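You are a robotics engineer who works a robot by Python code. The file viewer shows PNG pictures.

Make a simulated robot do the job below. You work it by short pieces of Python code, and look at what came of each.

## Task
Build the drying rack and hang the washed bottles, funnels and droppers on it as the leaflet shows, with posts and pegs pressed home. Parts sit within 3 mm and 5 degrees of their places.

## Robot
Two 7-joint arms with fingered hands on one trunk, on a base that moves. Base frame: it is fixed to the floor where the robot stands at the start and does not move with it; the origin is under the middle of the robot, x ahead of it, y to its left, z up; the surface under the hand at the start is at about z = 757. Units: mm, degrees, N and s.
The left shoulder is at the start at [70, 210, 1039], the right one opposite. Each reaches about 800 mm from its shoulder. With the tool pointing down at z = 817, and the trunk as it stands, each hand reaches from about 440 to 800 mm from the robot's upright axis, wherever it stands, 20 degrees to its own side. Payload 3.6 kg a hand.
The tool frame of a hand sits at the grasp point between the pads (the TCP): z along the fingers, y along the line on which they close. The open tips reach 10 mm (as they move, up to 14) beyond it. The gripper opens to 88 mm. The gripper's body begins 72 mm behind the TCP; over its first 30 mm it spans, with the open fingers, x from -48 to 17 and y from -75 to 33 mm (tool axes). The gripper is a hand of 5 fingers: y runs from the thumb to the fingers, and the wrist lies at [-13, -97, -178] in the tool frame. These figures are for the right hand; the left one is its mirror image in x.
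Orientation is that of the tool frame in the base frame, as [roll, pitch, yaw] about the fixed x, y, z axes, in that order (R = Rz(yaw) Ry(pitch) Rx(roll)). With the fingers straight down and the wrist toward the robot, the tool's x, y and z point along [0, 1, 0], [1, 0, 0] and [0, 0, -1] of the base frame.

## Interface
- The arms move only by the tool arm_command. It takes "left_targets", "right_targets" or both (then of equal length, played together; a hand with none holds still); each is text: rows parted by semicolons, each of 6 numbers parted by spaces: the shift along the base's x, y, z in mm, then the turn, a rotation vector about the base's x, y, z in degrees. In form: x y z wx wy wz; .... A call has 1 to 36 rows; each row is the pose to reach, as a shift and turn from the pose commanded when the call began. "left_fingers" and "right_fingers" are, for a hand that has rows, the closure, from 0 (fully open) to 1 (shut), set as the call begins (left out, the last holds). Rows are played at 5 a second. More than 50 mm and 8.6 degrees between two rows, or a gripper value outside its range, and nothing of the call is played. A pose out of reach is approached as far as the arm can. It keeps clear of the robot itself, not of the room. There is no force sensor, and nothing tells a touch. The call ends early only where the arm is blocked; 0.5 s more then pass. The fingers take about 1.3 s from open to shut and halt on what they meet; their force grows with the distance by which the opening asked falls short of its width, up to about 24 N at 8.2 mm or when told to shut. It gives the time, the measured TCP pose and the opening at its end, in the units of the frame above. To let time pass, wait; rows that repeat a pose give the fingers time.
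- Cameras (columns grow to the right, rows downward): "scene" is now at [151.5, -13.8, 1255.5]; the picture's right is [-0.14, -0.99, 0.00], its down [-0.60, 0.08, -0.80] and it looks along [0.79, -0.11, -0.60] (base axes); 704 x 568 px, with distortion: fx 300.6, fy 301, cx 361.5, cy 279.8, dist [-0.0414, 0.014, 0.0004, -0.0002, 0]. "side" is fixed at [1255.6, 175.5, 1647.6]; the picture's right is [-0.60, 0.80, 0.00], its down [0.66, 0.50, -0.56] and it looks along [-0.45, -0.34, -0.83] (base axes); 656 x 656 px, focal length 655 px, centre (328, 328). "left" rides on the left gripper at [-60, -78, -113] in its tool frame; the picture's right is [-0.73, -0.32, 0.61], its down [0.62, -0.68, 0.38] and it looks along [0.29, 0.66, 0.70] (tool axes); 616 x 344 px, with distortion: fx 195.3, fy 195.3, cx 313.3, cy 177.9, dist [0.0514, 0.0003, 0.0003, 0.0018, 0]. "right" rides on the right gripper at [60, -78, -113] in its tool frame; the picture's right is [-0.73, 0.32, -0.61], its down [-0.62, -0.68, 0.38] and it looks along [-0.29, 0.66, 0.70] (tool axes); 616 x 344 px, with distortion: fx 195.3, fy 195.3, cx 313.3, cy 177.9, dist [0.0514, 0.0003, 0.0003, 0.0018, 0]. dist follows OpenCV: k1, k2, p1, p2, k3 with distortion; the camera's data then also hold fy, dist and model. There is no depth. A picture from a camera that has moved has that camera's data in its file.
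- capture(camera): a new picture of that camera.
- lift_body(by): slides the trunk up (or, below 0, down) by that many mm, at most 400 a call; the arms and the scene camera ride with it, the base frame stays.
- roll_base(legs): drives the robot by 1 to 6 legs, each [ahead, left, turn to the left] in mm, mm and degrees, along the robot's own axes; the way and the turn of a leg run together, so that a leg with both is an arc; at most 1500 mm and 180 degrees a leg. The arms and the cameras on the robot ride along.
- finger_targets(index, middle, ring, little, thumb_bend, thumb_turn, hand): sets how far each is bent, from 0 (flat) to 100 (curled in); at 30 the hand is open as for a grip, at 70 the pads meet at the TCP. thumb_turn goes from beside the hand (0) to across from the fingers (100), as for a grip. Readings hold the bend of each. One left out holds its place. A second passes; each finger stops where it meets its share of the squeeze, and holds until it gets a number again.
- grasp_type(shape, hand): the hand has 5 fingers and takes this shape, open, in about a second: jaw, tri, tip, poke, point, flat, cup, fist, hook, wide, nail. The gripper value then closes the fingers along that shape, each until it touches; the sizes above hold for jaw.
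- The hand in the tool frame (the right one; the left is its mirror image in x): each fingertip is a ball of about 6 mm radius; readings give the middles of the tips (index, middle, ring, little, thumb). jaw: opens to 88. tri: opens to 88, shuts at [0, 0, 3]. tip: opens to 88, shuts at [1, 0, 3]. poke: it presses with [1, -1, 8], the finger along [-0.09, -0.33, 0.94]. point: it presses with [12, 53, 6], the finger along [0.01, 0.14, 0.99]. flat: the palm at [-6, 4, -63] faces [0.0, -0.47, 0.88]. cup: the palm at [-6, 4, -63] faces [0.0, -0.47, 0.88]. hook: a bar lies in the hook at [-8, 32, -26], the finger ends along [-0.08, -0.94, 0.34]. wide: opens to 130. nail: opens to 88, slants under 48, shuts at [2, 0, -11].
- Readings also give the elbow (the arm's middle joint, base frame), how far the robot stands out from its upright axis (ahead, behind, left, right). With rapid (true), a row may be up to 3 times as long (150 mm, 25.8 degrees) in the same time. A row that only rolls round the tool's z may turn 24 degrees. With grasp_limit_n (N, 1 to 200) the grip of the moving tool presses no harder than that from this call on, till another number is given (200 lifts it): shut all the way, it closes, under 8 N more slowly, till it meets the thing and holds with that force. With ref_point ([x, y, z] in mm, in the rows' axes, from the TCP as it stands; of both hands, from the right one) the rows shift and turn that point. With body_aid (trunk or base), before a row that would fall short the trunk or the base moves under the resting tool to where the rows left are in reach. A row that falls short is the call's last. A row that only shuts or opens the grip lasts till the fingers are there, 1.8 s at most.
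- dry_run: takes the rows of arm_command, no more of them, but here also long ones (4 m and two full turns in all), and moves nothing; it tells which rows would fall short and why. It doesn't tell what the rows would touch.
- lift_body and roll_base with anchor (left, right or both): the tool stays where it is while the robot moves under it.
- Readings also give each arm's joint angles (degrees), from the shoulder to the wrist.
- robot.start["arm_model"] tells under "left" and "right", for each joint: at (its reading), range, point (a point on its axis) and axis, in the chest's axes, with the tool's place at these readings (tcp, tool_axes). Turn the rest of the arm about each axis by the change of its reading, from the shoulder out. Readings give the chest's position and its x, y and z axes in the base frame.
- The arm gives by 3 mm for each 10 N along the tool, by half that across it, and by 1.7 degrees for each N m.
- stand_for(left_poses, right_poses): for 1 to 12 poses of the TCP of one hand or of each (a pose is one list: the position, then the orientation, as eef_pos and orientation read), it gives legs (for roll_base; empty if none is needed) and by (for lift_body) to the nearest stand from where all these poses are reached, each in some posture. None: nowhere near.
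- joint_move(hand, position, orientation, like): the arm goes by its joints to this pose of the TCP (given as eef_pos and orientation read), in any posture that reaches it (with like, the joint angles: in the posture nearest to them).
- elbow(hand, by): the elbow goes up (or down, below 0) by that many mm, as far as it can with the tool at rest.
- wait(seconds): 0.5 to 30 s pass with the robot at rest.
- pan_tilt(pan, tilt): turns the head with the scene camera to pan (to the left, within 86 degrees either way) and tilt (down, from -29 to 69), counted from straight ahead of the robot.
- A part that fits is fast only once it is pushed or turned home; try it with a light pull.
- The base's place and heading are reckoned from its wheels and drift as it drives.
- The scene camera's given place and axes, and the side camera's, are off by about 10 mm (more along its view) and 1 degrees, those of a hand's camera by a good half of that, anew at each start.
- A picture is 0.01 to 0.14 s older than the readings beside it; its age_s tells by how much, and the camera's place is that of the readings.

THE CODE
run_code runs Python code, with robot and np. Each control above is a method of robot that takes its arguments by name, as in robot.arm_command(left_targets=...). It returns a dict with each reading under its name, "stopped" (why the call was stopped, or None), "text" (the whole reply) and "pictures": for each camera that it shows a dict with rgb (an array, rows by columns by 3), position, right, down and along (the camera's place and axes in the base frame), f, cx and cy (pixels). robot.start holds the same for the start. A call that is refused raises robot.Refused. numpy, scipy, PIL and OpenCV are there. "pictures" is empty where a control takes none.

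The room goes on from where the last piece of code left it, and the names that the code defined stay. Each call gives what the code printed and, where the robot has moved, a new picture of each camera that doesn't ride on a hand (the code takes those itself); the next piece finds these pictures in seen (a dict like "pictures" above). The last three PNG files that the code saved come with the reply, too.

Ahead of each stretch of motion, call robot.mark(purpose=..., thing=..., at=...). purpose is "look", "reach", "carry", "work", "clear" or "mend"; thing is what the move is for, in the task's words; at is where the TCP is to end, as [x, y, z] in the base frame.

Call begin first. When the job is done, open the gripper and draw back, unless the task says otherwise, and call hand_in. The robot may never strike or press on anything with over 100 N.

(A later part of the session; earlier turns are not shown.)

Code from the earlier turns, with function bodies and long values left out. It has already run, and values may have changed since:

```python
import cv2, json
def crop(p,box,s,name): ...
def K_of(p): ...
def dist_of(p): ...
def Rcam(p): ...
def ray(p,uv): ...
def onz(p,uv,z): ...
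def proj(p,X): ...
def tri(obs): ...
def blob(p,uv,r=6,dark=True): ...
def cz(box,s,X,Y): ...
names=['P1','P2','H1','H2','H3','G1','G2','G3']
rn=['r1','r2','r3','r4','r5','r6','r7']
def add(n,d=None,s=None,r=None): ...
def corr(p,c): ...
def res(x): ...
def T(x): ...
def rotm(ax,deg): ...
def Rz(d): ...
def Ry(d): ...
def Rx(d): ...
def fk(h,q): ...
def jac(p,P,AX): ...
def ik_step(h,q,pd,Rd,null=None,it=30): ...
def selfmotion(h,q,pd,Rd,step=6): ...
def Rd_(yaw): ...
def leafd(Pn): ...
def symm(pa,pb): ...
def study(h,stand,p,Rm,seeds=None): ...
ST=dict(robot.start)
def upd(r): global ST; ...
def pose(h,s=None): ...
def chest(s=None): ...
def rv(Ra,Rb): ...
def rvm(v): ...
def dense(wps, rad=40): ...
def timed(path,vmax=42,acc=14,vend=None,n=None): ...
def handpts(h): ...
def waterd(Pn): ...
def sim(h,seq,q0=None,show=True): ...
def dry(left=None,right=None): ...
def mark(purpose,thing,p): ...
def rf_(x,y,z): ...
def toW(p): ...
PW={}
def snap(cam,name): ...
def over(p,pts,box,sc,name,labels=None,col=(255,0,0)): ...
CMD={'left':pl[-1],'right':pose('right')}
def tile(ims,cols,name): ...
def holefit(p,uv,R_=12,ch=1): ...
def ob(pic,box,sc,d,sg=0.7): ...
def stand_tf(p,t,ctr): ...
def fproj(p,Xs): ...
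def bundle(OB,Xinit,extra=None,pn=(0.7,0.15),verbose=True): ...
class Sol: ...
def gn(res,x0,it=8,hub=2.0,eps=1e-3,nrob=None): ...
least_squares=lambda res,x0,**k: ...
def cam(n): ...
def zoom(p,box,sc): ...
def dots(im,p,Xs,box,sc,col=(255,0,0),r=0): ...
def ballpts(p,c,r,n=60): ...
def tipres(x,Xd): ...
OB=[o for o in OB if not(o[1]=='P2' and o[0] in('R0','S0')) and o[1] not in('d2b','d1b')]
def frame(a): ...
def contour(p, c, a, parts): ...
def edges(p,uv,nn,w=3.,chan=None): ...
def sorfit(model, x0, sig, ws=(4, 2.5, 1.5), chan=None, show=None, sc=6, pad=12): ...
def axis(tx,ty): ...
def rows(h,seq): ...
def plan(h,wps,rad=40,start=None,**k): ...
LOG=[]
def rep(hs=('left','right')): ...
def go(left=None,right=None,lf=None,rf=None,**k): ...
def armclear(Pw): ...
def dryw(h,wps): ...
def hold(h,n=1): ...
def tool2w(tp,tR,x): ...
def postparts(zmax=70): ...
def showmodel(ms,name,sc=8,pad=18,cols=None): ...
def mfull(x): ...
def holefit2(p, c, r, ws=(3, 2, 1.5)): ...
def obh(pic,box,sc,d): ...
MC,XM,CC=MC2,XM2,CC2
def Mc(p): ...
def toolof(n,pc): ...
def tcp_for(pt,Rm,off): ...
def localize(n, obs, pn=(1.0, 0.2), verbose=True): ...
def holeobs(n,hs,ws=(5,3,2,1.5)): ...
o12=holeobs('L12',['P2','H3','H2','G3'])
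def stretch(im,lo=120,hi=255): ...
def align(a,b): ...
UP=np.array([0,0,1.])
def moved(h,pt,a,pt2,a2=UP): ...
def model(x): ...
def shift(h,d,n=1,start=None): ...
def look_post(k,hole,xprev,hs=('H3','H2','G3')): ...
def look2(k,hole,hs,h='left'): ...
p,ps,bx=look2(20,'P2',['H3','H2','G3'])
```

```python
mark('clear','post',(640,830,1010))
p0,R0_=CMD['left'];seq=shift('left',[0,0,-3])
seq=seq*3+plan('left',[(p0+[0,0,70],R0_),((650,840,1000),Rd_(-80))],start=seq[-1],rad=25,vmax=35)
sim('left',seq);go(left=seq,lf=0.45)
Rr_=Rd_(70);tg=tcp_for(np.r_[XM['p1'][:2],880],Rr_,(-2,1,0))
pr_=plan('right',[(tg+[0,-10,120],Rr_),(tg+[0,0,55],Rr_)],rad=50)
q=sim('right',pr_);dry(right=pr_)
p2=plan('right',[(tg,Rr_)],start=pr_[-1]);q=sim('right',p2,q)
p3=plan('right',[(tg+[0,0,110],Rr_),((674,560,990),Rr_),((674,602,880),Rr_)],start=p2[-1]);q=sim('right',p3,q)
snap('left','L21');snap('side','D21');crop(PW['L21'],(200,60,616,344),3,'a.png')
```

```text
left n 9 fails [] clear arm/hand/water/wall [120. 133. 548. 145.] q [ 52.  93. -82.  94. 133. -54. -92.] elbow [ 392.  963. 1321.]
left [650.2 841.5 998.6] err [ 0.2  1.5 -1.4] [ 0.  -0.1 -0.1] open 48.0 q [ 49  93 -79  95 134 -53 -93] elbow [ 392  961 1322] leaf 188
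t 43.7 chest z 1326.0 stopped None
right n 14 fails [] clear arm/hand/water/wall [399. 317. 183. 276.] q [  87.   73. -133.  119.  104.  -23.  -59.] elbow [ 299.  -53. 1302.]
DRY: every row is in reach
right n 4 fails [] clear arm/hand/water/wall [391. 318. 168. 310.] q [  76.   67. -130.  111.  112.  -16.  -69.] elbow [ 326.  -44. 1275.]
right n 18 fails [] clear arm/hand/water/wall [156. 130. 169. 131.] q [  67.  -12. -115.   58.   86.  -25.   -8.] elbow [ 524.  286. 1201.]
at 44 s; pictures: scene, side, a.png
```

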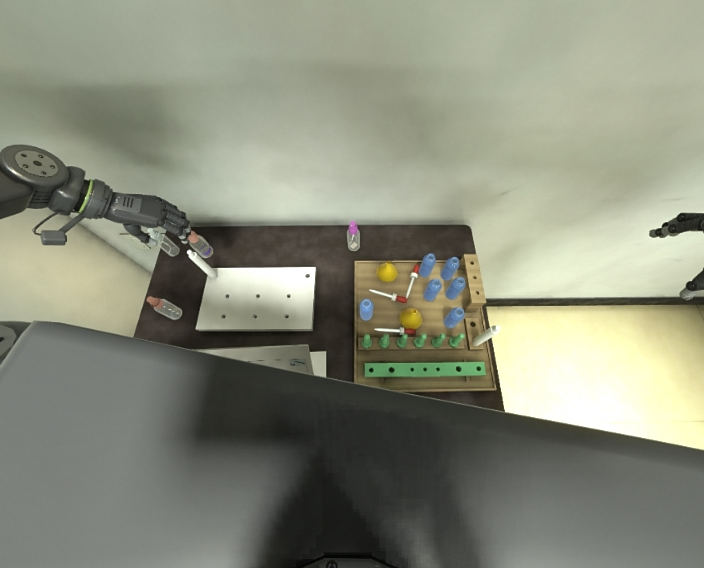

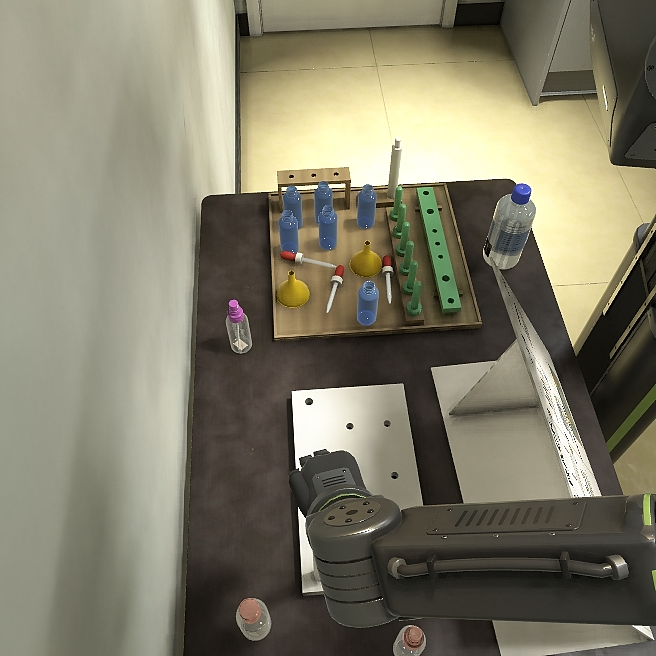

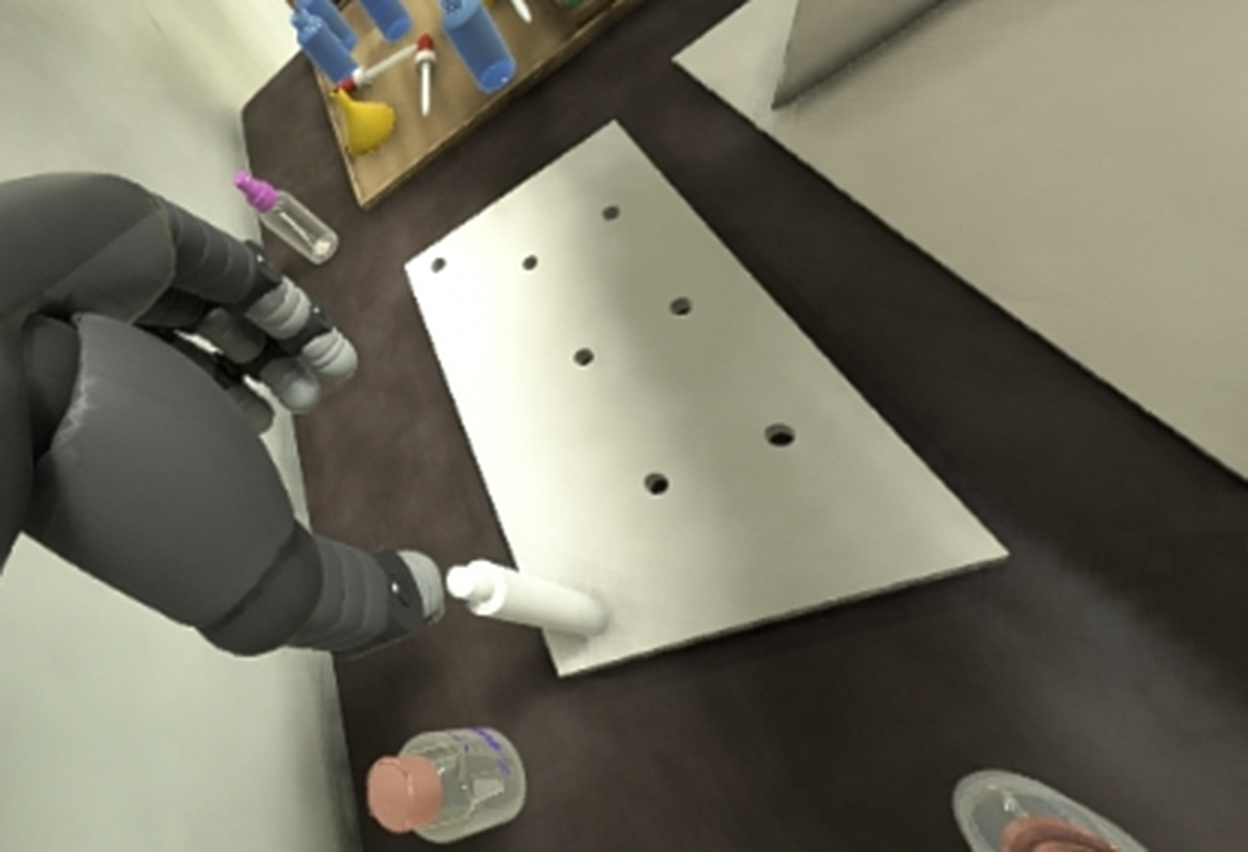

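```python
snap('scene','S21')
o=holeobs('L21',['P1','H1','H2','H3','G1','G2','G3']);p=localize('L21',o);ps=localize('S21',holeobs('S21',['P1','H3','H2','H1','G1','G2','G3'],ws=(2,1.5)))
for (X_,uv,s_),n in zip(o,['P1','H1','H2','H3','G1','G2','G3']): OB.append(('L21',n,uv,0.25))
for (X_,uv,s_),n in zip(o12,['P2','H3','H2','G3']): OB.append(('L12',n,uv,0.25))
def model(x): return [(q,XM['P2']+[0,0,x[2]],axis(x[0],x[1]),[('s',55,9.05,115,9.05,10),('c',132,4.6,110,250,7),('s',124,5,130,5,2)]) for q in(p,ps)]
sorfit(model,[0,0,0],[3,3,5],show='b.png',sc=8)
mark('reach','post',tg)
go(right=pr_,rf=0.5,grasp_limit_n=7);print(ST['right_fingertips'])
snap('right','R22');over(cam('R22'),[XM[n] for n in XM],(0,0,400,344),3,'a.png',list(XM))
```

```text
P1 [-0.  -0.3] 0.08 -0.45; H1 [-0.1 -0.1] 0.08 -0.31; H2 [-0.2  0.1] 0.06 -0.02; H3 [0.2 0.1] 0.06 -0.01; G1 [-0.   0.2] 0.12 -0.43; G2 [-0.1  0.2] 0.13 -0.14; G3 [0.  0.5] 0.06 0.05; 
L21 loc [ 0.09 -0.12  0.41  0.03 -0.    0.07] res [0.04 0.06 0.07 0.14 0.07 0.03 0.12]
P1 [ 0.3 -0.8] 0.05 -0.58; H3 [ 0.2 -0.6] 0.14 -0.36; H2 [ 0.1 -0.6] 0.05 -0.16; H1 [-0.2 -0.5] 0.12 -0.51; G1 [-0.2 -1.4] 0.1 -0.79; G2 [-0.  -0.6] 0.27 -0.55; G3 [ 0.2 -0.4] 0.09 -0.53; 
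S21 loc [-0.21 -0.01  0.19  0.    0.04  0.01] res [0.08 0.03 0.03 0.09 0.27 0.03 0.1 ]
fit [ 0.09 -0.01  1.01] +- [0.08 0.05 0.38] med res 0.09 inl 0.97
right [494.3 181.7 934.6] err [-0.8  0.7 -0.4] [-0.  -0.1 -0.2] open 43.5 q [  82   75 -126  120  101  -25  -57] elbow [ 289  -54 1293] leaf 399
t 47.8 chest z 1326.0 stopped None
[[5.1, 28.0, 2.2], [-9.6, 28.5, 2.7], [-22.8, 28.6, 0.4], [-36.0, 29.8, -10.5], [0.1, -28.8, 3.0]]
at 48 s; pictures: scene, side, b.png, a.png
```

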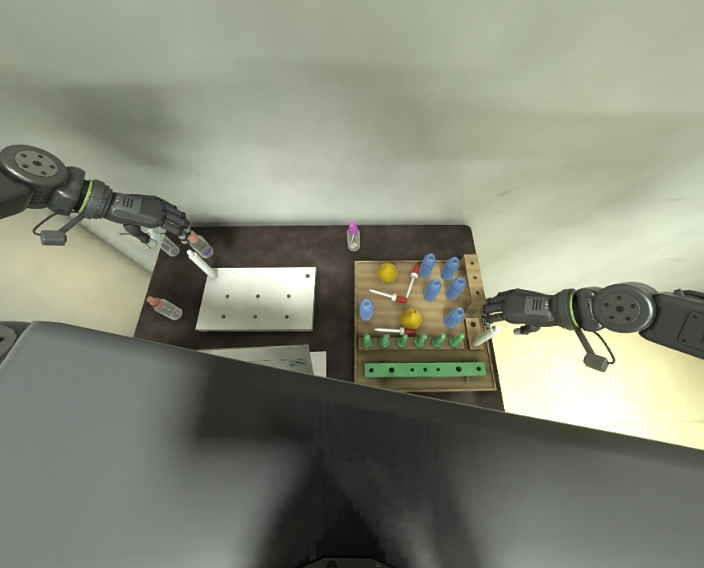

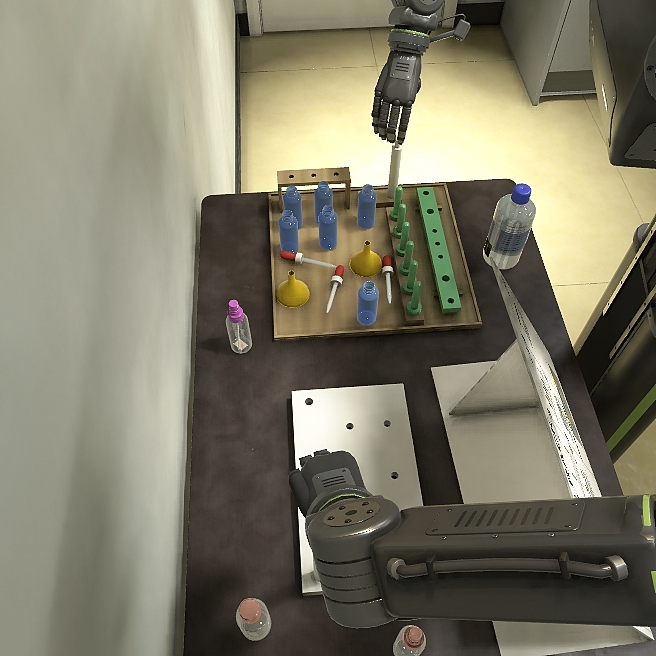

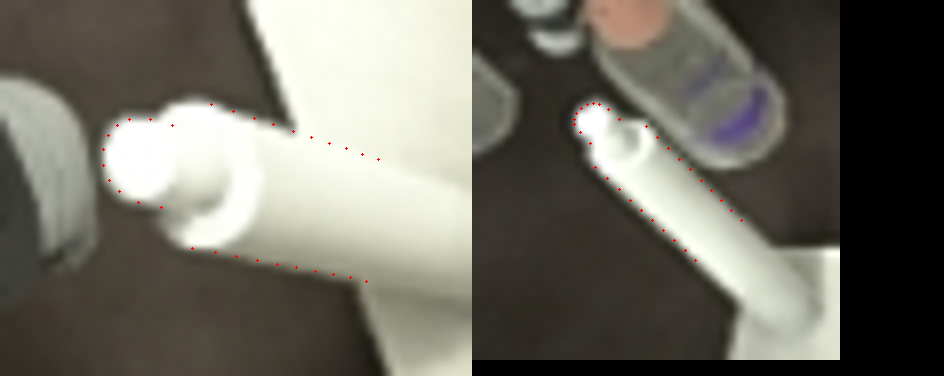

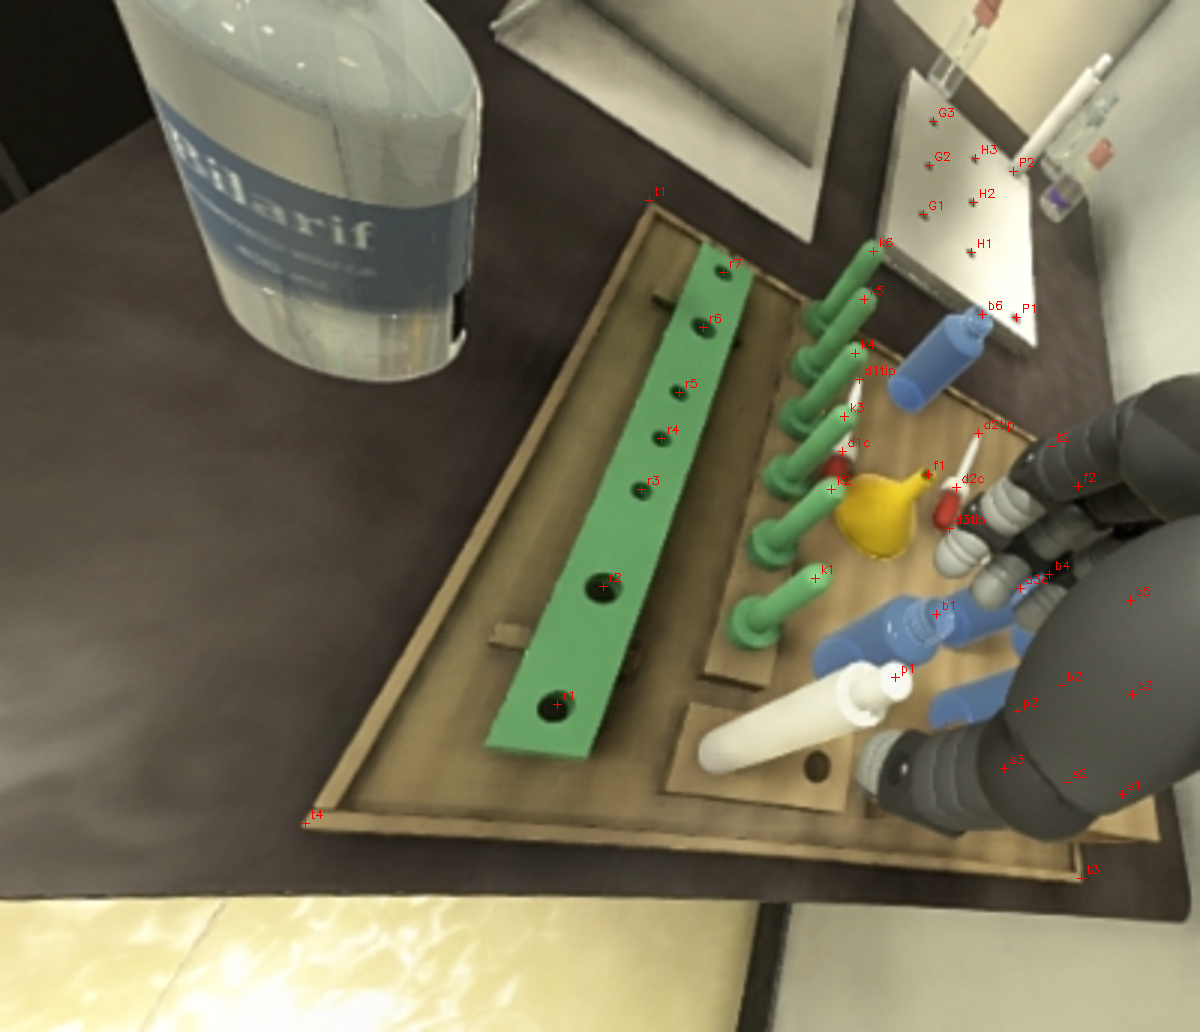

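```python
hs=rn+['H1','H2','G1','G2','G3'];o=holeobs('R22',hs,ws=(2.5,1.5))
for (X_,uv,s_),n in zip(o,hs): OB.append(('R22',n,uv,0.25))
ob('R22',(0,0),3,dict(p1=(896,681),t4=(301,826),t3=(1083,881),k1=(815,580),k2=(830,492),b1=(936,617),f1=(926,475)))
MC,XM,CC=bundle(OB,XM,tipres,pn=(0.9,0.15),verbose=False)
with np.printoptions(precision=2): print(MC)
print({n:tuple(np.round(XM[n],1).tolist()) for n in names+['p1','r1','r7']})
p=CC['R22'];tp,tR=toolof('R22',p);print(tp-CMD['right'][0],rv(CMD['right'][1],tR))
cs=[CC[k] for k in('R22','L5','L3','R4','D0')]
def model(x): return [(q,x[:3],axis(0,0),[('s',-122,9.05,-20,9.05,18)]) for q in cs]
xq,_=sorfit(model,XM['p1'],[3,3,.01])
tg=tcp_for(np.r_[xq[:2],880],Rr_,(-2,1,0))-np.r_[(tp-CMD['right'][0])[:2],0]
go(right=plan('right',[(tg,Rr_)],vmax=25))
go(right=hold('right'),rf=1.0,grasp_limit_n=7);print(ST['right_fingertips'])
snap('right','R23');crop(PW['R23'],(200,160,370,290),7,'a.png')
```

```text
r1 [ 0.3 -0.8] 0.09 0.05; r2 [ 0.4 -0.7] 0.05 -0.07; r3 [ 0.4 -0.8] 0.09 -0.33; r4 [ 0.4 -0.7] 0.04 -0.44; r5 [ 0.4 -0.9] 0.05 -0.45; r6 [ 0.8 -0.8] 0.04 -0.21; r7 [ 0.5 -0.9] 0.04 -0.41; H1 [ 0.1 -2.5] 0.11 0.05; H2 [-0.7 -2.7] 0.18 -0.09; G1 [ 0.9 -1.9] 0.09 0.08; G2 [ 0.5 -2.9] 0.16 0.06; G3 [ 0.5 -2.7] 0.22 0.07; 
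{'left': array([-2.34,  3.32,  8.71,  0.24,  0.35,  0.28]), 'right': array([ 1.16,  2.38,  6.06, -0.45,  0.04,  0.02]), 'scene': array([ 3.56, -3.67, -1.41, -0.3 ,  0.34,  0.61]), 'side': array([ 6.97, -2.66,  0.63, -0.05, -0.23, -0.34])}
{'P1': (674.5, 602.2, 780.4), 'P2': (672.6, 852.1, 780.3), 'H1': (617.4, 646.7, 780.4), 'H2': (616.8, 726.7, 780.3), 'H3': (616.3, 806.7, 780.3), 'G1': (562.6, 646.3, 780.3), 'G2': (562.0, 726.2, 780.3), 'G3': (561.2, 806.2, 780.3), 'p1': (497.7, 180.8, 912.7), 'r1': (435.0, 185.3, 786.9), 'r7': (432.5, 435.2, 786.9)}
[-1.2  0.8 -0.4] [ 0.  -0.1 -0.1]
fit [497.89 180.82 912.71] +- [0.03 0.06 0.01] med res 0.20 inl 0.91
right [495.4 179.8 880.9] err [-1.4  0.1  0.9] [ 0.  -0.  -0.1] open 43.5 q [  71   69 -124  111  108  -18  -67] elbow [ 315  -45 1269] leaf 393
t 48.9 chest z 1326.0 stopped None
right [497.1 179.2 879.7] err [ 0.3 -0.6 -0.3] [-0.  -0.1 -0.2] open 12.5 q [  71   69 -124  111  108  -18  -67] elbow [ 315  -45 1269] leaf 394
t 50.7 chest z 1326.0 stopped None
[[6.3, 10.0, 3.0], [-8.6, 11.0, 3.0], [-22.8, 4.9, 1.1], [-35.3, 5.9, -9.9], [0.2, -12.9, 1.7]]
at 51 s; pictures: scene, side, a.png
```

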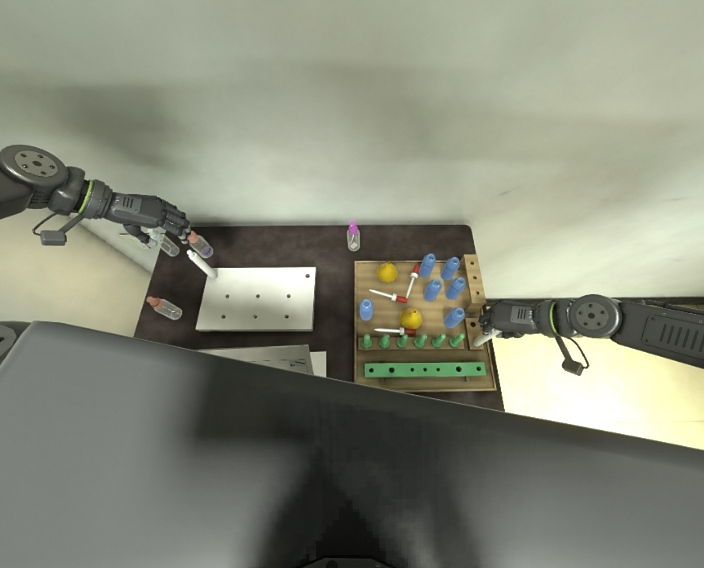

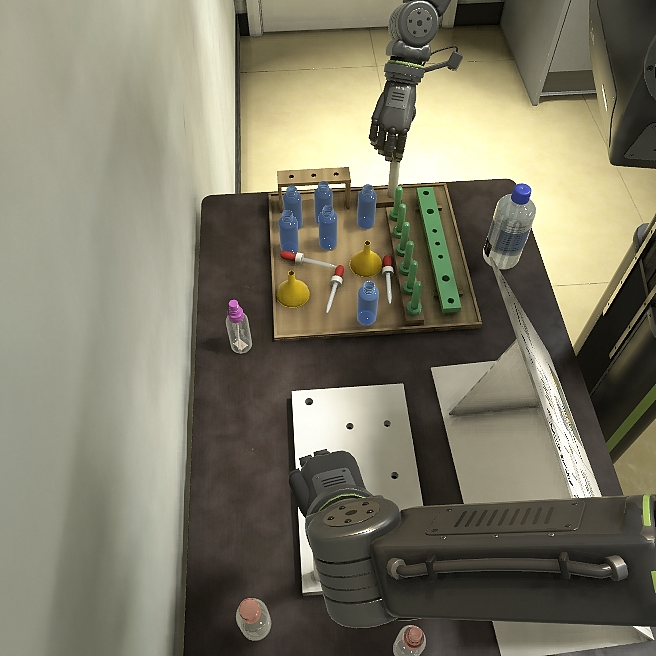

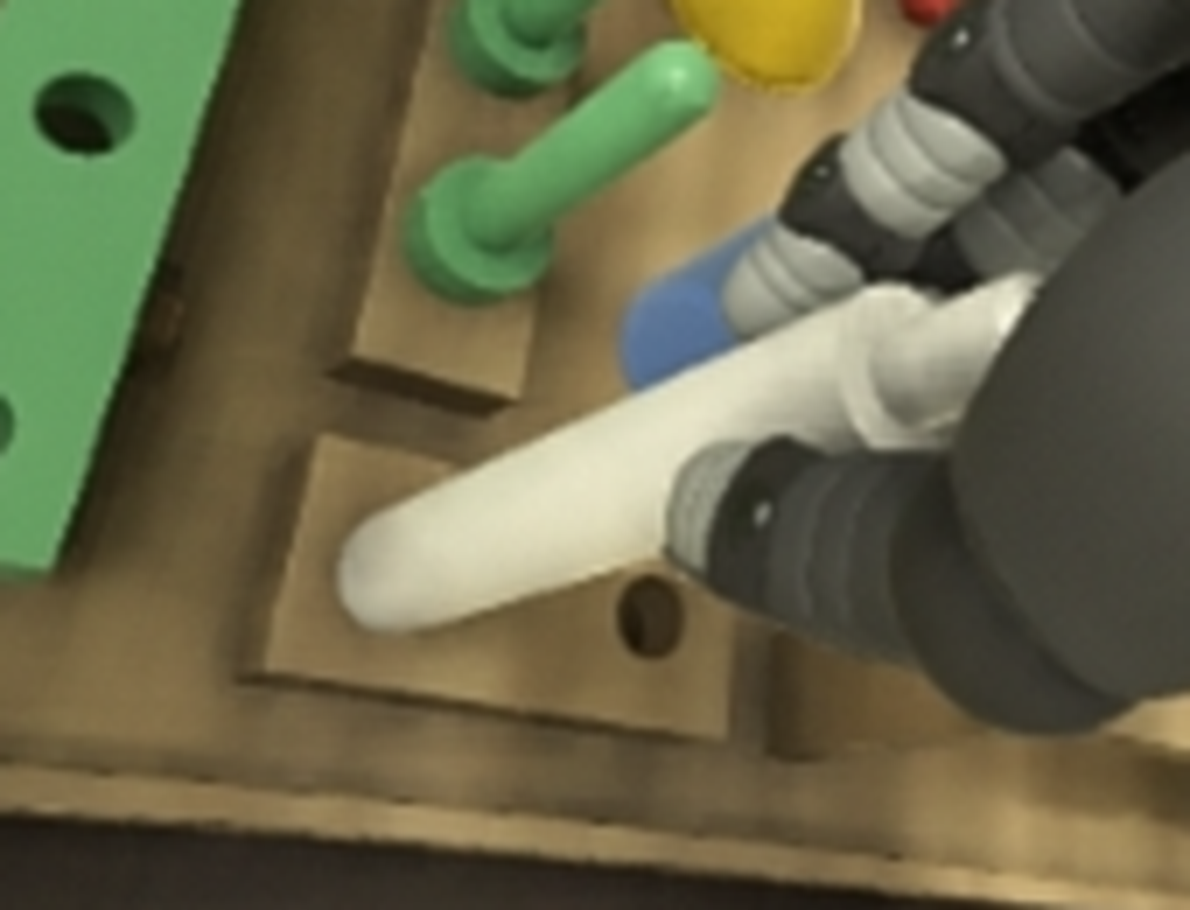

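```python
p=localize('R23',holeobs('R23',['r1','r2','r3','r4']));tp,tR=toolof('R23',p)
def model(x):
    c,a=tool2w(tp,tR,x);return [(p,c,a,[('s',5,9.05,65,9.05,12),('c',0,9,-80,80,10)])]
xr,_=sorfit(model,[-2,1,tp[2]-779.8,0,0],[2,2,.1,1,1])
Rp=Rd_(70);hov=tcp_for(XM['P1']+[0,0,32],Rp,xr[:3]);mark('carry','post',hov-[0,0,32])
p0=CMD['right'][0];seq=[(p0+[0,0,2],Rr_),(p0+[0,0,7],Rr_),(p0+[0,0,16],Rr_)]
seq+=plan('right',[(p0+[0,0,118],Rr_),((650,540,995),Rp),(hov+[0,0,30],Rp),(hov,Rp)],start=seq[-1],rad=[35,60,20],vmax=42)
sim('right',seq);go(right=seq);print(ST['right_fingertips'])
snap('right','R24');snap('side','D24');snap('scene','S24');snap('left','L24')
p=localize('R24',holeobs('R24',['P1','H1','H2','G1','G2']));tp,tR=toolof('R24',p)
pd=localize('D24',holeobs('D24',['P1','H1','G1','G2'],ws=(2,1.5)),pn=(.3,.03));pl_=localize('L24',holeobs('L24',['P1','H1','H2','H3','G1','G2','G3']))
def model(x):
    c,a=tool2w(tp,tR,x);return [(q,c,a,[('s',5,9.05,70,9.05,12),('c',0,9,-85,-50,3),('c',0,9,50,85,3)]) for q in(p,pd,pl_)]
x,_=sorfit(model,xr,[3,3,1,2,2]);c,a=tool2w(tp,tR,x);print(c,a*57.3,XM['P1'])
showmodel([(q,c,a,postparts()) for q in(p,pd,pl_)],'a.png',sc=6,pad=14)
```

```text
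r1 [ 0.2 -2.1] 0.06 0.06; r2 [ 0.3 -2.3] 0.03 -0.06; r3 [ 0.4 -2.6] 0.04 -0.42; r4 [ 0.4 -2.7] 0.06 -0.38; 
R23 loc [ 0.17 -1.26  0.35 -0.19 -0.02 -0.05] res [0.07 0.07 0.08 0.05]
fit [ -0.79  -0.41 100.39  -0.35  -1.21] +- [0.14 0.15 0.1  0.47 0.56] med res 0.10 inl 0.94
right n 20 fails [] clear arm/hand/water/wall [163. 130. 170. 132.] q [  69.   -9. -110.   65.   78.  -30.   -2.] elbow [ 530.  270. 1210.]
right [672.9 605.1 911.4] err [-1.   2.2 -1.4] [-0.1 -0.1 -0.1] open 8.8 q [ 62  -6 -99  66  68 -37  -4] elbow [ 520  262 1177] leaf 160
t 56.8 chest z 1327.0 stopped None
[[5.4, 9.3, 3.9], [-9.3, 11.5, 4.4], [-23.3, 3.7, 0.7], [-35.3, 5.9, -9.9], [0.2, -12.9, 1.7]]
P1 [ 0.8 -0.9] 0.31 -0.74; H1 [ 1.5 -0.3] 0.05 0.12; H2 [ 1.6 -0.2] 0.09 -0.06; G1 [ 1.3 -0.3] 0.08 0.2; G2 [ 1.3 -0.2] 0.12 -0.04; 
R24 loc [-0.62 -0.71 -0.01 -0.09  0.12  0.11] res [0.34 0.3  0.12 0.11 0.18]
P1 [ 0.1 -0.2] 0.09 -0.2; H1 [ 0.1 -0.4] 0.06 0.07; G1 [ 0.1 -0.4] 0.04 0.02; G2 [ 0.  -0.4] 0.08 -0.02; 
D24 loc [ 0.02  0.07 -0.02  0.01 -0.   -0.  ] res [0.08 0.05 0.05 0.05]
P1 [ 0.8 -0.1] 0.06 -0.53; H1 [ 0.8 -0.1] 0.05 -0.25; H2 [ 0.7 -0.3] 0.06 -0.15; H3 [ 0.6 -0.4] 0.04 -0.15; G1 [ 0.7 -0.1] 0.1 -0.41; G2 [ 0.8 -0.2] 0.09 -0.05; G3 [ 0.6 -0.3] 0.05 0.06; 
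L24 loc [ 0.15  0.05 -0.4  -0.03 -0.06  0.01] res [0.03 0.04 0.04 0.08 0.04 0.03 0.01]
fit [-1.97 -2.12 99.07 -0.68  1.23] +- [0.13 0.15 0.53 0.17 0.21] med res 0.14 inl 0.97
[673.  602.9 812.2] [ 1.   1.1 57.3] [674.5 602.2 780.4]
at 57 s; pictures: scene, side, a.png
```

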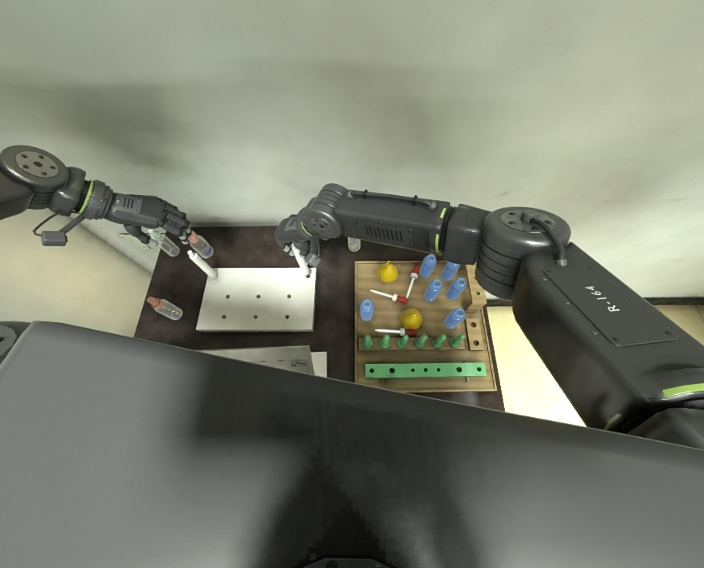

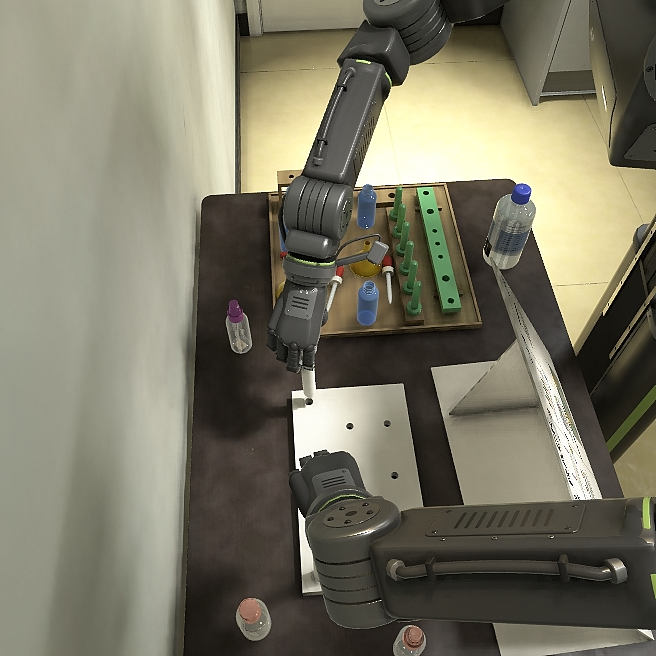

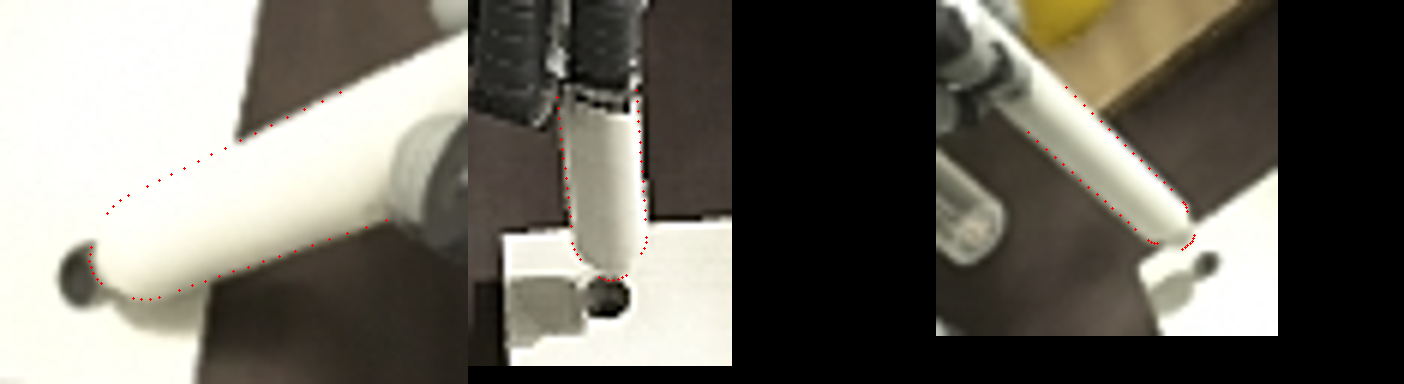

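```python
mark('work','post',hov-[0,0,32])
t=moved('right',c-10*a,a,XM['P1']+[0,0,7])
seq=plan('right',[t],vmax=8,acc=5);seq+=shift('right',[0,0,-12],6,seq[-1])
go(right=seq);print(ST['right_fingertips'])
def look3(k,hole,h,hs,ho,hso,xprev,parts=None,fitparts=None):
    n=h[0].upper()+str(k);no=ho[0].upper()+str(k);snap(h,n);snap('side','D%d'%k);snap(ho,no)
    p=localize(n,holeobs(n,hs));tp,tR=toolof(n,p);po=localize(no,holeobs(no,hso));pd=corr(cam('D%d'%k),np.array([0.02,0.07,0,0.01,0,0]))
    def model(x):
        c,a=tool2w(tp,tR,x);return [(q,c,a,[('s',20,9.05,70,9.05,12),('c',0,9,-85,85,9)]) for q in(p,pd,po)]
    x,_=sorfit(model,xprev,[3,3,3,2,2],ws=(2.5,1.5));c,a=tool2w(tp,tR,x);print('end',c-XM[hole],a*57.3,'tcp-cmd',tp-CMD[h][0])
    showmodel([(q,c,a,[('s',5,9.05,70,9.05,12),('c',0,9,-85,85,9)]) for q in(p,pd,po)],'a.png',sc=6,pad=12)
    return x
x=look3(25,'P1','right',['H1','H2','G1','G2'],'left',['H1','H2','H3','G1','G2','G3'],x)
```

```text
right [672.8 601.9 890. ] err [-0.8  1.6  4.1] [ 0.2 -0.3  0. ] open 10.0 q [ 54  -6 -92  63  63 -38 -10] elbow [ 497  264 1152] leaf 151
t 59.2 chest z 1328.0 stopped None
[[5.5, 8.3, 3.0], [-9.0, 9.6, 2.8], [-23.3, 3.7, 0.7], [-35.3, 5.9, -9.9], [0.9, -14.2, 2.9]]
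H1 [ 2.3 -1.7] 0.04 0.14; H2 [ 2.2 -1.1] 0.06 -0.08; G1 [ 1.8 -1.6] 0.06 0.24; G2 [ 1.9 -0.9] 0.09 0.09; 
R25 loc [-1.58 -1.46  1.08 -0.11  0.14 -0.06] res [0.24 0.06 0.13 0.21]
H1 [ 0.8 -0.1] 0.05 -0.39; H2 [ 0.8 -0.3] 0.04 -0.04; H3 [ 0.7 -0.4] 0.04 -0.13; G1 [ 0.7 -0.1] 0.07 -0.35; G2 [ 0.6 -0.1] 0.08 -0.04; G3 [ 0.6 -0.4] 0.05 0.1; 
L25 loc [ 0.15  0.08 -0.41 -0.03 -0.06  0.02] res [0.06 0.07 0.06 0.05 0.09 0.07]
fit [ -3.35  -2.34 101.54   0.35   0.08] +- [0.17 0.16 0.36 0.21 0.24] med res 0.26 inl 0.80
end [1.1 0.8 6.8] [-1.5 -1.2 57.3] tcp-cmd [-2.3  3.6  2.8]
at 59 s; pictures: scene, side, a.png
```

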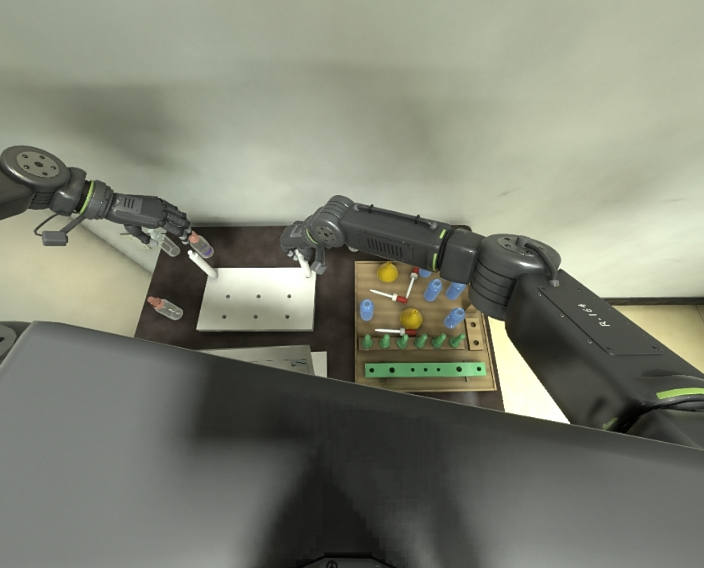

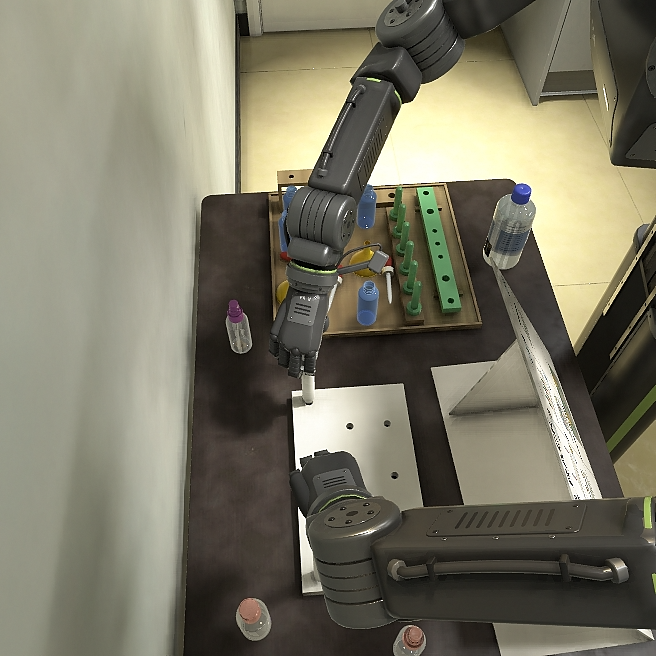

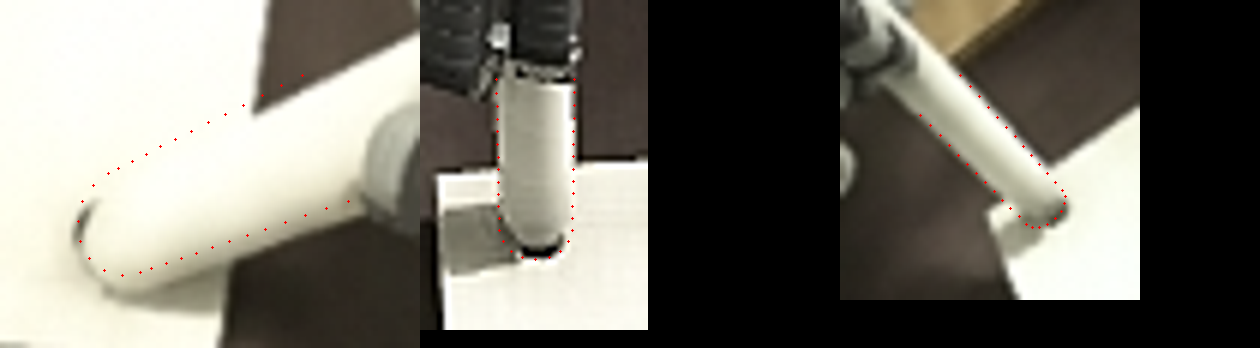

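```python
p=localize('R25',holeobs('R25',['H1','H2','G1','G2']));tp,tR=toolof('R25',p);po=localize('L25',holeobs('L25',['H1','H2','H3','G1','G2','G3']));pd=corr(cam('D25'),np.array([0.02,0.07,0,0.01,0,0]))
def model(x): return [(q,XM['P1']+x[:3],axis(x[3],x[4]),[('s',25,9.05,70,9.05,12),('c',0,9,-85,-45,3),('c',0,9,45,85,3)]) for q in(p,pd,po)]
x,_=sorfit(model,[0.5,-2.5,10,-1,-1],[3,3,1,2,2],ws=(2.5,1.5))
ims=[]
for q,r_,sc in((p,18,16),(pd,12,24),(po,12,24)):
    uv=fproj(q,XM['P1']+[0,0,8])[0].round().astype(int);box=(uv[0]-r_,uv[1]-r_,uv[0]+r_,uv[1]+r_);im=stretch(zoom(q,box,sc),80)
    for cc,aa,parts,col in((XM['P1'],UP,[('c',0,6,0,345,24)],(0,0,255)),(XM['P1']+x[:3],axis(x[3],x[4]),[('s',0,9,30,9,6),('c',0,9,-90,90,9),('c',-10,5,-90,90,9)],(255,0,0))):
        for u in contour(q,cc,aa,parts)[0]: cv2.circle(im,tuple(int(round(v)) for v in (u-box[:2]+.5)*sc-.5),2,col,-1)
    ims.append(im)
tile(ims,3,'a.png');print(tR.T@(XM['P1']+x[:3]-tp))
box=(225,175,360,280);tile([zoom(PW[n],box,4.8) for n in('R23','R24','R25')],3,'b.png')
```

```text
H1 [ 2.3 -1.7] 0.04 0.14; H2 [ 2.2 -1.1] 0.06 -0.08; G1 [ 1.8 -1.6] 0.06 0.24; G2 [ 1.9 -0.9] 0.09 0.09; 
R25 loc [-1.58 -1.46  1.08 -0.11  0.14 -0.06] res [0.24 0.06 0.13 0.21]
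H1 [ 0.8 -0.1] 0.05 -0.39; H2 [ 0.8 -0.3] 0.04 -0.04; H3 [ 0.7 -0.4] 0.04 -0.13; G1 [ 0.7 -0.1] 0.07 -0.35; G2 [ 0.6 -0.1] 0.08 -0.04; G3 [ 0.6 -0.4] 0.05 0.1; 
L25 loc [ 0.15  0.08 -0.41 -0.03 -0.06  0.02] res [0.06 0.07 0.06 0.05 0.09 0.07]
fit [ 0.28 -3.16  8.86 -0.31  0.32] +- [0.17 0.19 0.48 0.21 0.22] med res 0.19 inl 0.88
[-3.9 -6.2 99.4]
at 59 s; pictures: a.png, b.png
```

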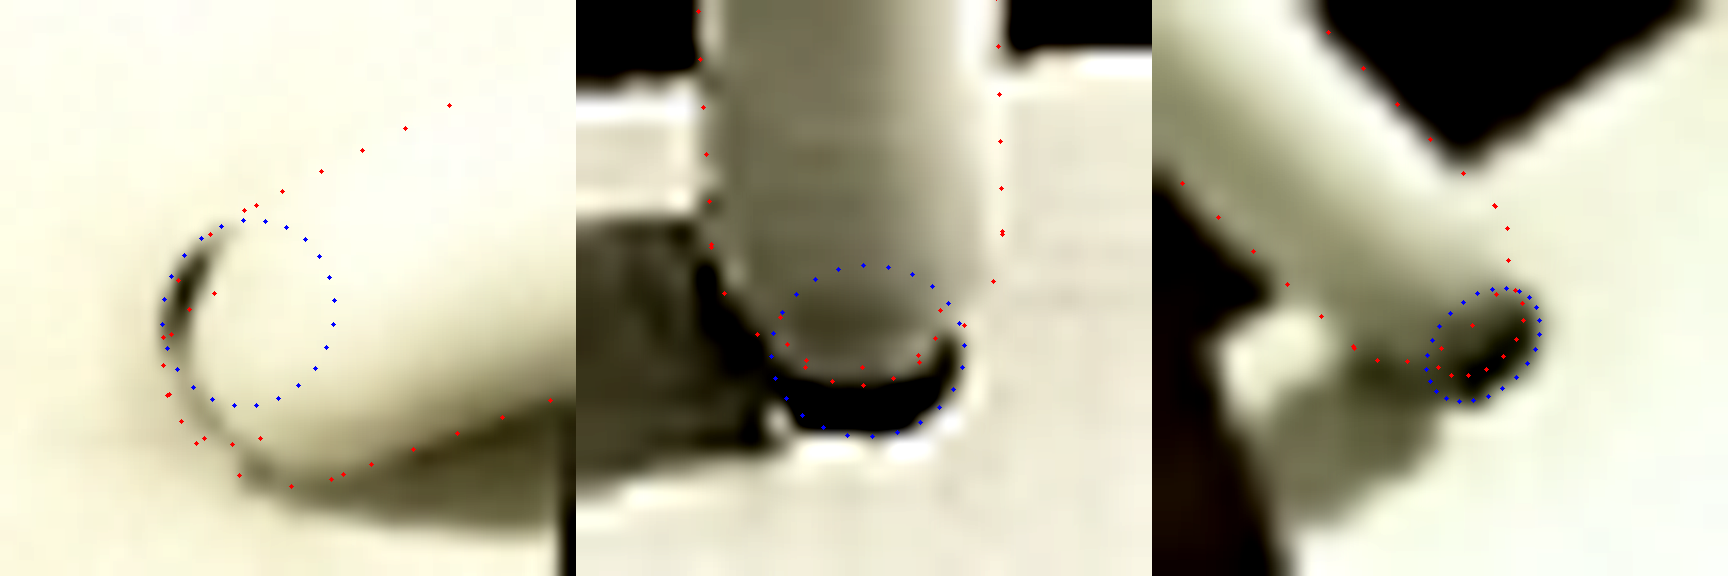

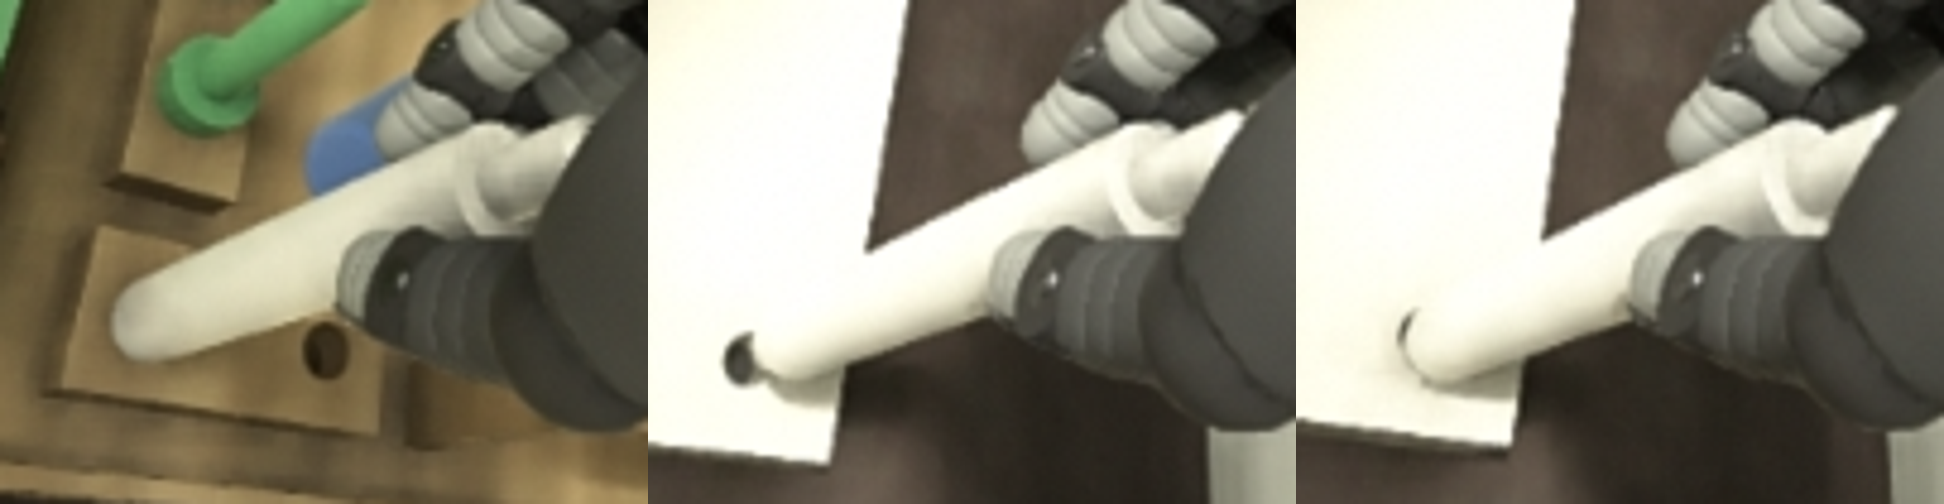

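```python
p24=localize('R24',holeobs('R24',['H1','H2','G1','G2']));t24=toolof('R24',p24);print('unloaded offset',t24[0]-LOG[-2][1][0],rv(LOG[-2][1][1],t24[1]),'loaded',tp-CMD['right'][0],rv(CMD['right'][1],tR))
s1=shift('right',[0,0,6],2);s2=shift('right',[-0.3,3.2,0],2,s1[-1])
go(right=s1+s2)
def view3(k,hole,h,hs,ho,hso,x0):
    global p,po,pd,tp,tR
    n=h[0].upper()+str(k);no=ho[0].upper()+str(k);snap(h,n);snap('side','D%d'%k);snap(ho,no)
    p=localize(n,holeobs(n,hs));tp,tR=toolof(n,p);po=localize(no,holeobs(no,hso));pd=corr(cam('D%d'%k),np.array([0.02,0.07,0,0.01,0,0]))
    def model(x): return [(q,XM[hole]+x[:3],axis(x[3],x[4]),[('s',25,9.05,70,9.05,12),('c',0,9,-85,-45,3),('c',0,9,45,85,3)]) for q in(p,pd,po)]
    x,_=sorfit(model,x0,[3,3,1,2,2],ws=(2.5,1.5));ims=[];print('tcp-cmd',tp-CMD[h][0])
    for q,r_,sc in((p,18,16),(pd,12,24),(po,12,24)):
        uv=fproj(q,XM[hole]+[0,0,8])[0].round().astype(int);box=(uv[0]-r_,uv[1]-r_,uv[0]+r_,uv[1]+r_);im=stretch(zoom(q,box,sc),80)
        for cc,aa,parts,col in((XM[hole],UP,[('c',0,6,0,345,24)],(0,0,255)),(XM[hole]+x[:3],axis(x[3],x[4]),[('s',0,9,30,9,6),('c',0,9,-90,90,9),('c',-9,5,-90,90,9)],(255,0,0))):
            for u in contour(q,cc,aa,parts)[0]: cv2.circle(im,tuple(int(round(v)) for v in (u-box[:2]+.5)*sc-.5),2,col,-1)
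        ims.append(im)
    tile(ims,3,'a.png');return x
x=view3(26,'P1','right',['H1','H2','G1','G2'],'left',['H1','H2','H3','G1','G2','G3'],[0,0,11,0,0])
```

```text
H1 [ 1.5 -0.3] 0.05 0.12; H2 [ 1.6 -0.2] 0.09 -0.06; G1 [ 1.3 -0.3] 0.08 0.2; G2 [ 1.3 -0.2] 0.12 -0.04; 
R24 loc [-0.87 -0.44  0.11 -0.05  0.12 -0.05] res [0.1  0.11 0.03 0.1 ]
unloaded offset [-2.1  2.7 -1.9] [-0.1  0.1 -0. ] loaded [-2.3  3.6  2.8] [ 0.3 -0.1  0.1]
right [671.4 603.9 891.5] err [-1.9  0.4 -0.4] [-0.  -0.1 -0.2] open 9.7 q [ 55  -6 -92  64  62 -38 -10] elbow [ 501  262 1150] leaf 151
t 60.4 chest z 1327.0 stopped None
H1 [ 0.1 -1. ] 0.06 0.14; H2 [ 0.3 -0.6] 0.08 -0.06; G1 [-0.3 -0.9] 0.07 0.24; G2 [-0.2 -0.3] 0.08 -0.05; 
R26 loc [-0.5  -0.59  1.34 -0.05 -0.01  0.04] res [0.08 0.19 0.12 0.16]
H1 [ 0.7 -0.2] 0.06 -0.28; H2 [ 0.7 -0.4] 0.04 -0.18; H3 [ 0.5 -0.5] 0.05 -0.13; G1 [ 0.5 -0.3] 0.14 -0.26; G2 [ 0.6 -0.3] 0.08 -0.09; G3 [ 0.6 -0.4] 0.09 0.05; 
L26 loc [ 0.17  0.06 -0.36  0.   -0.06  0.03] res [0.08 0.06 0.07 0.08 0.03 0.04]
fit [-1.34  0.2  11.47  0.16  0.89] +- [0.18 0.19 0.49 0.22 0.22] med res 0.24 inl 0.87
tcp-cmd [-1.8  1.7 -1.4]
at 60 s; pictures: scene, side, a.png
```

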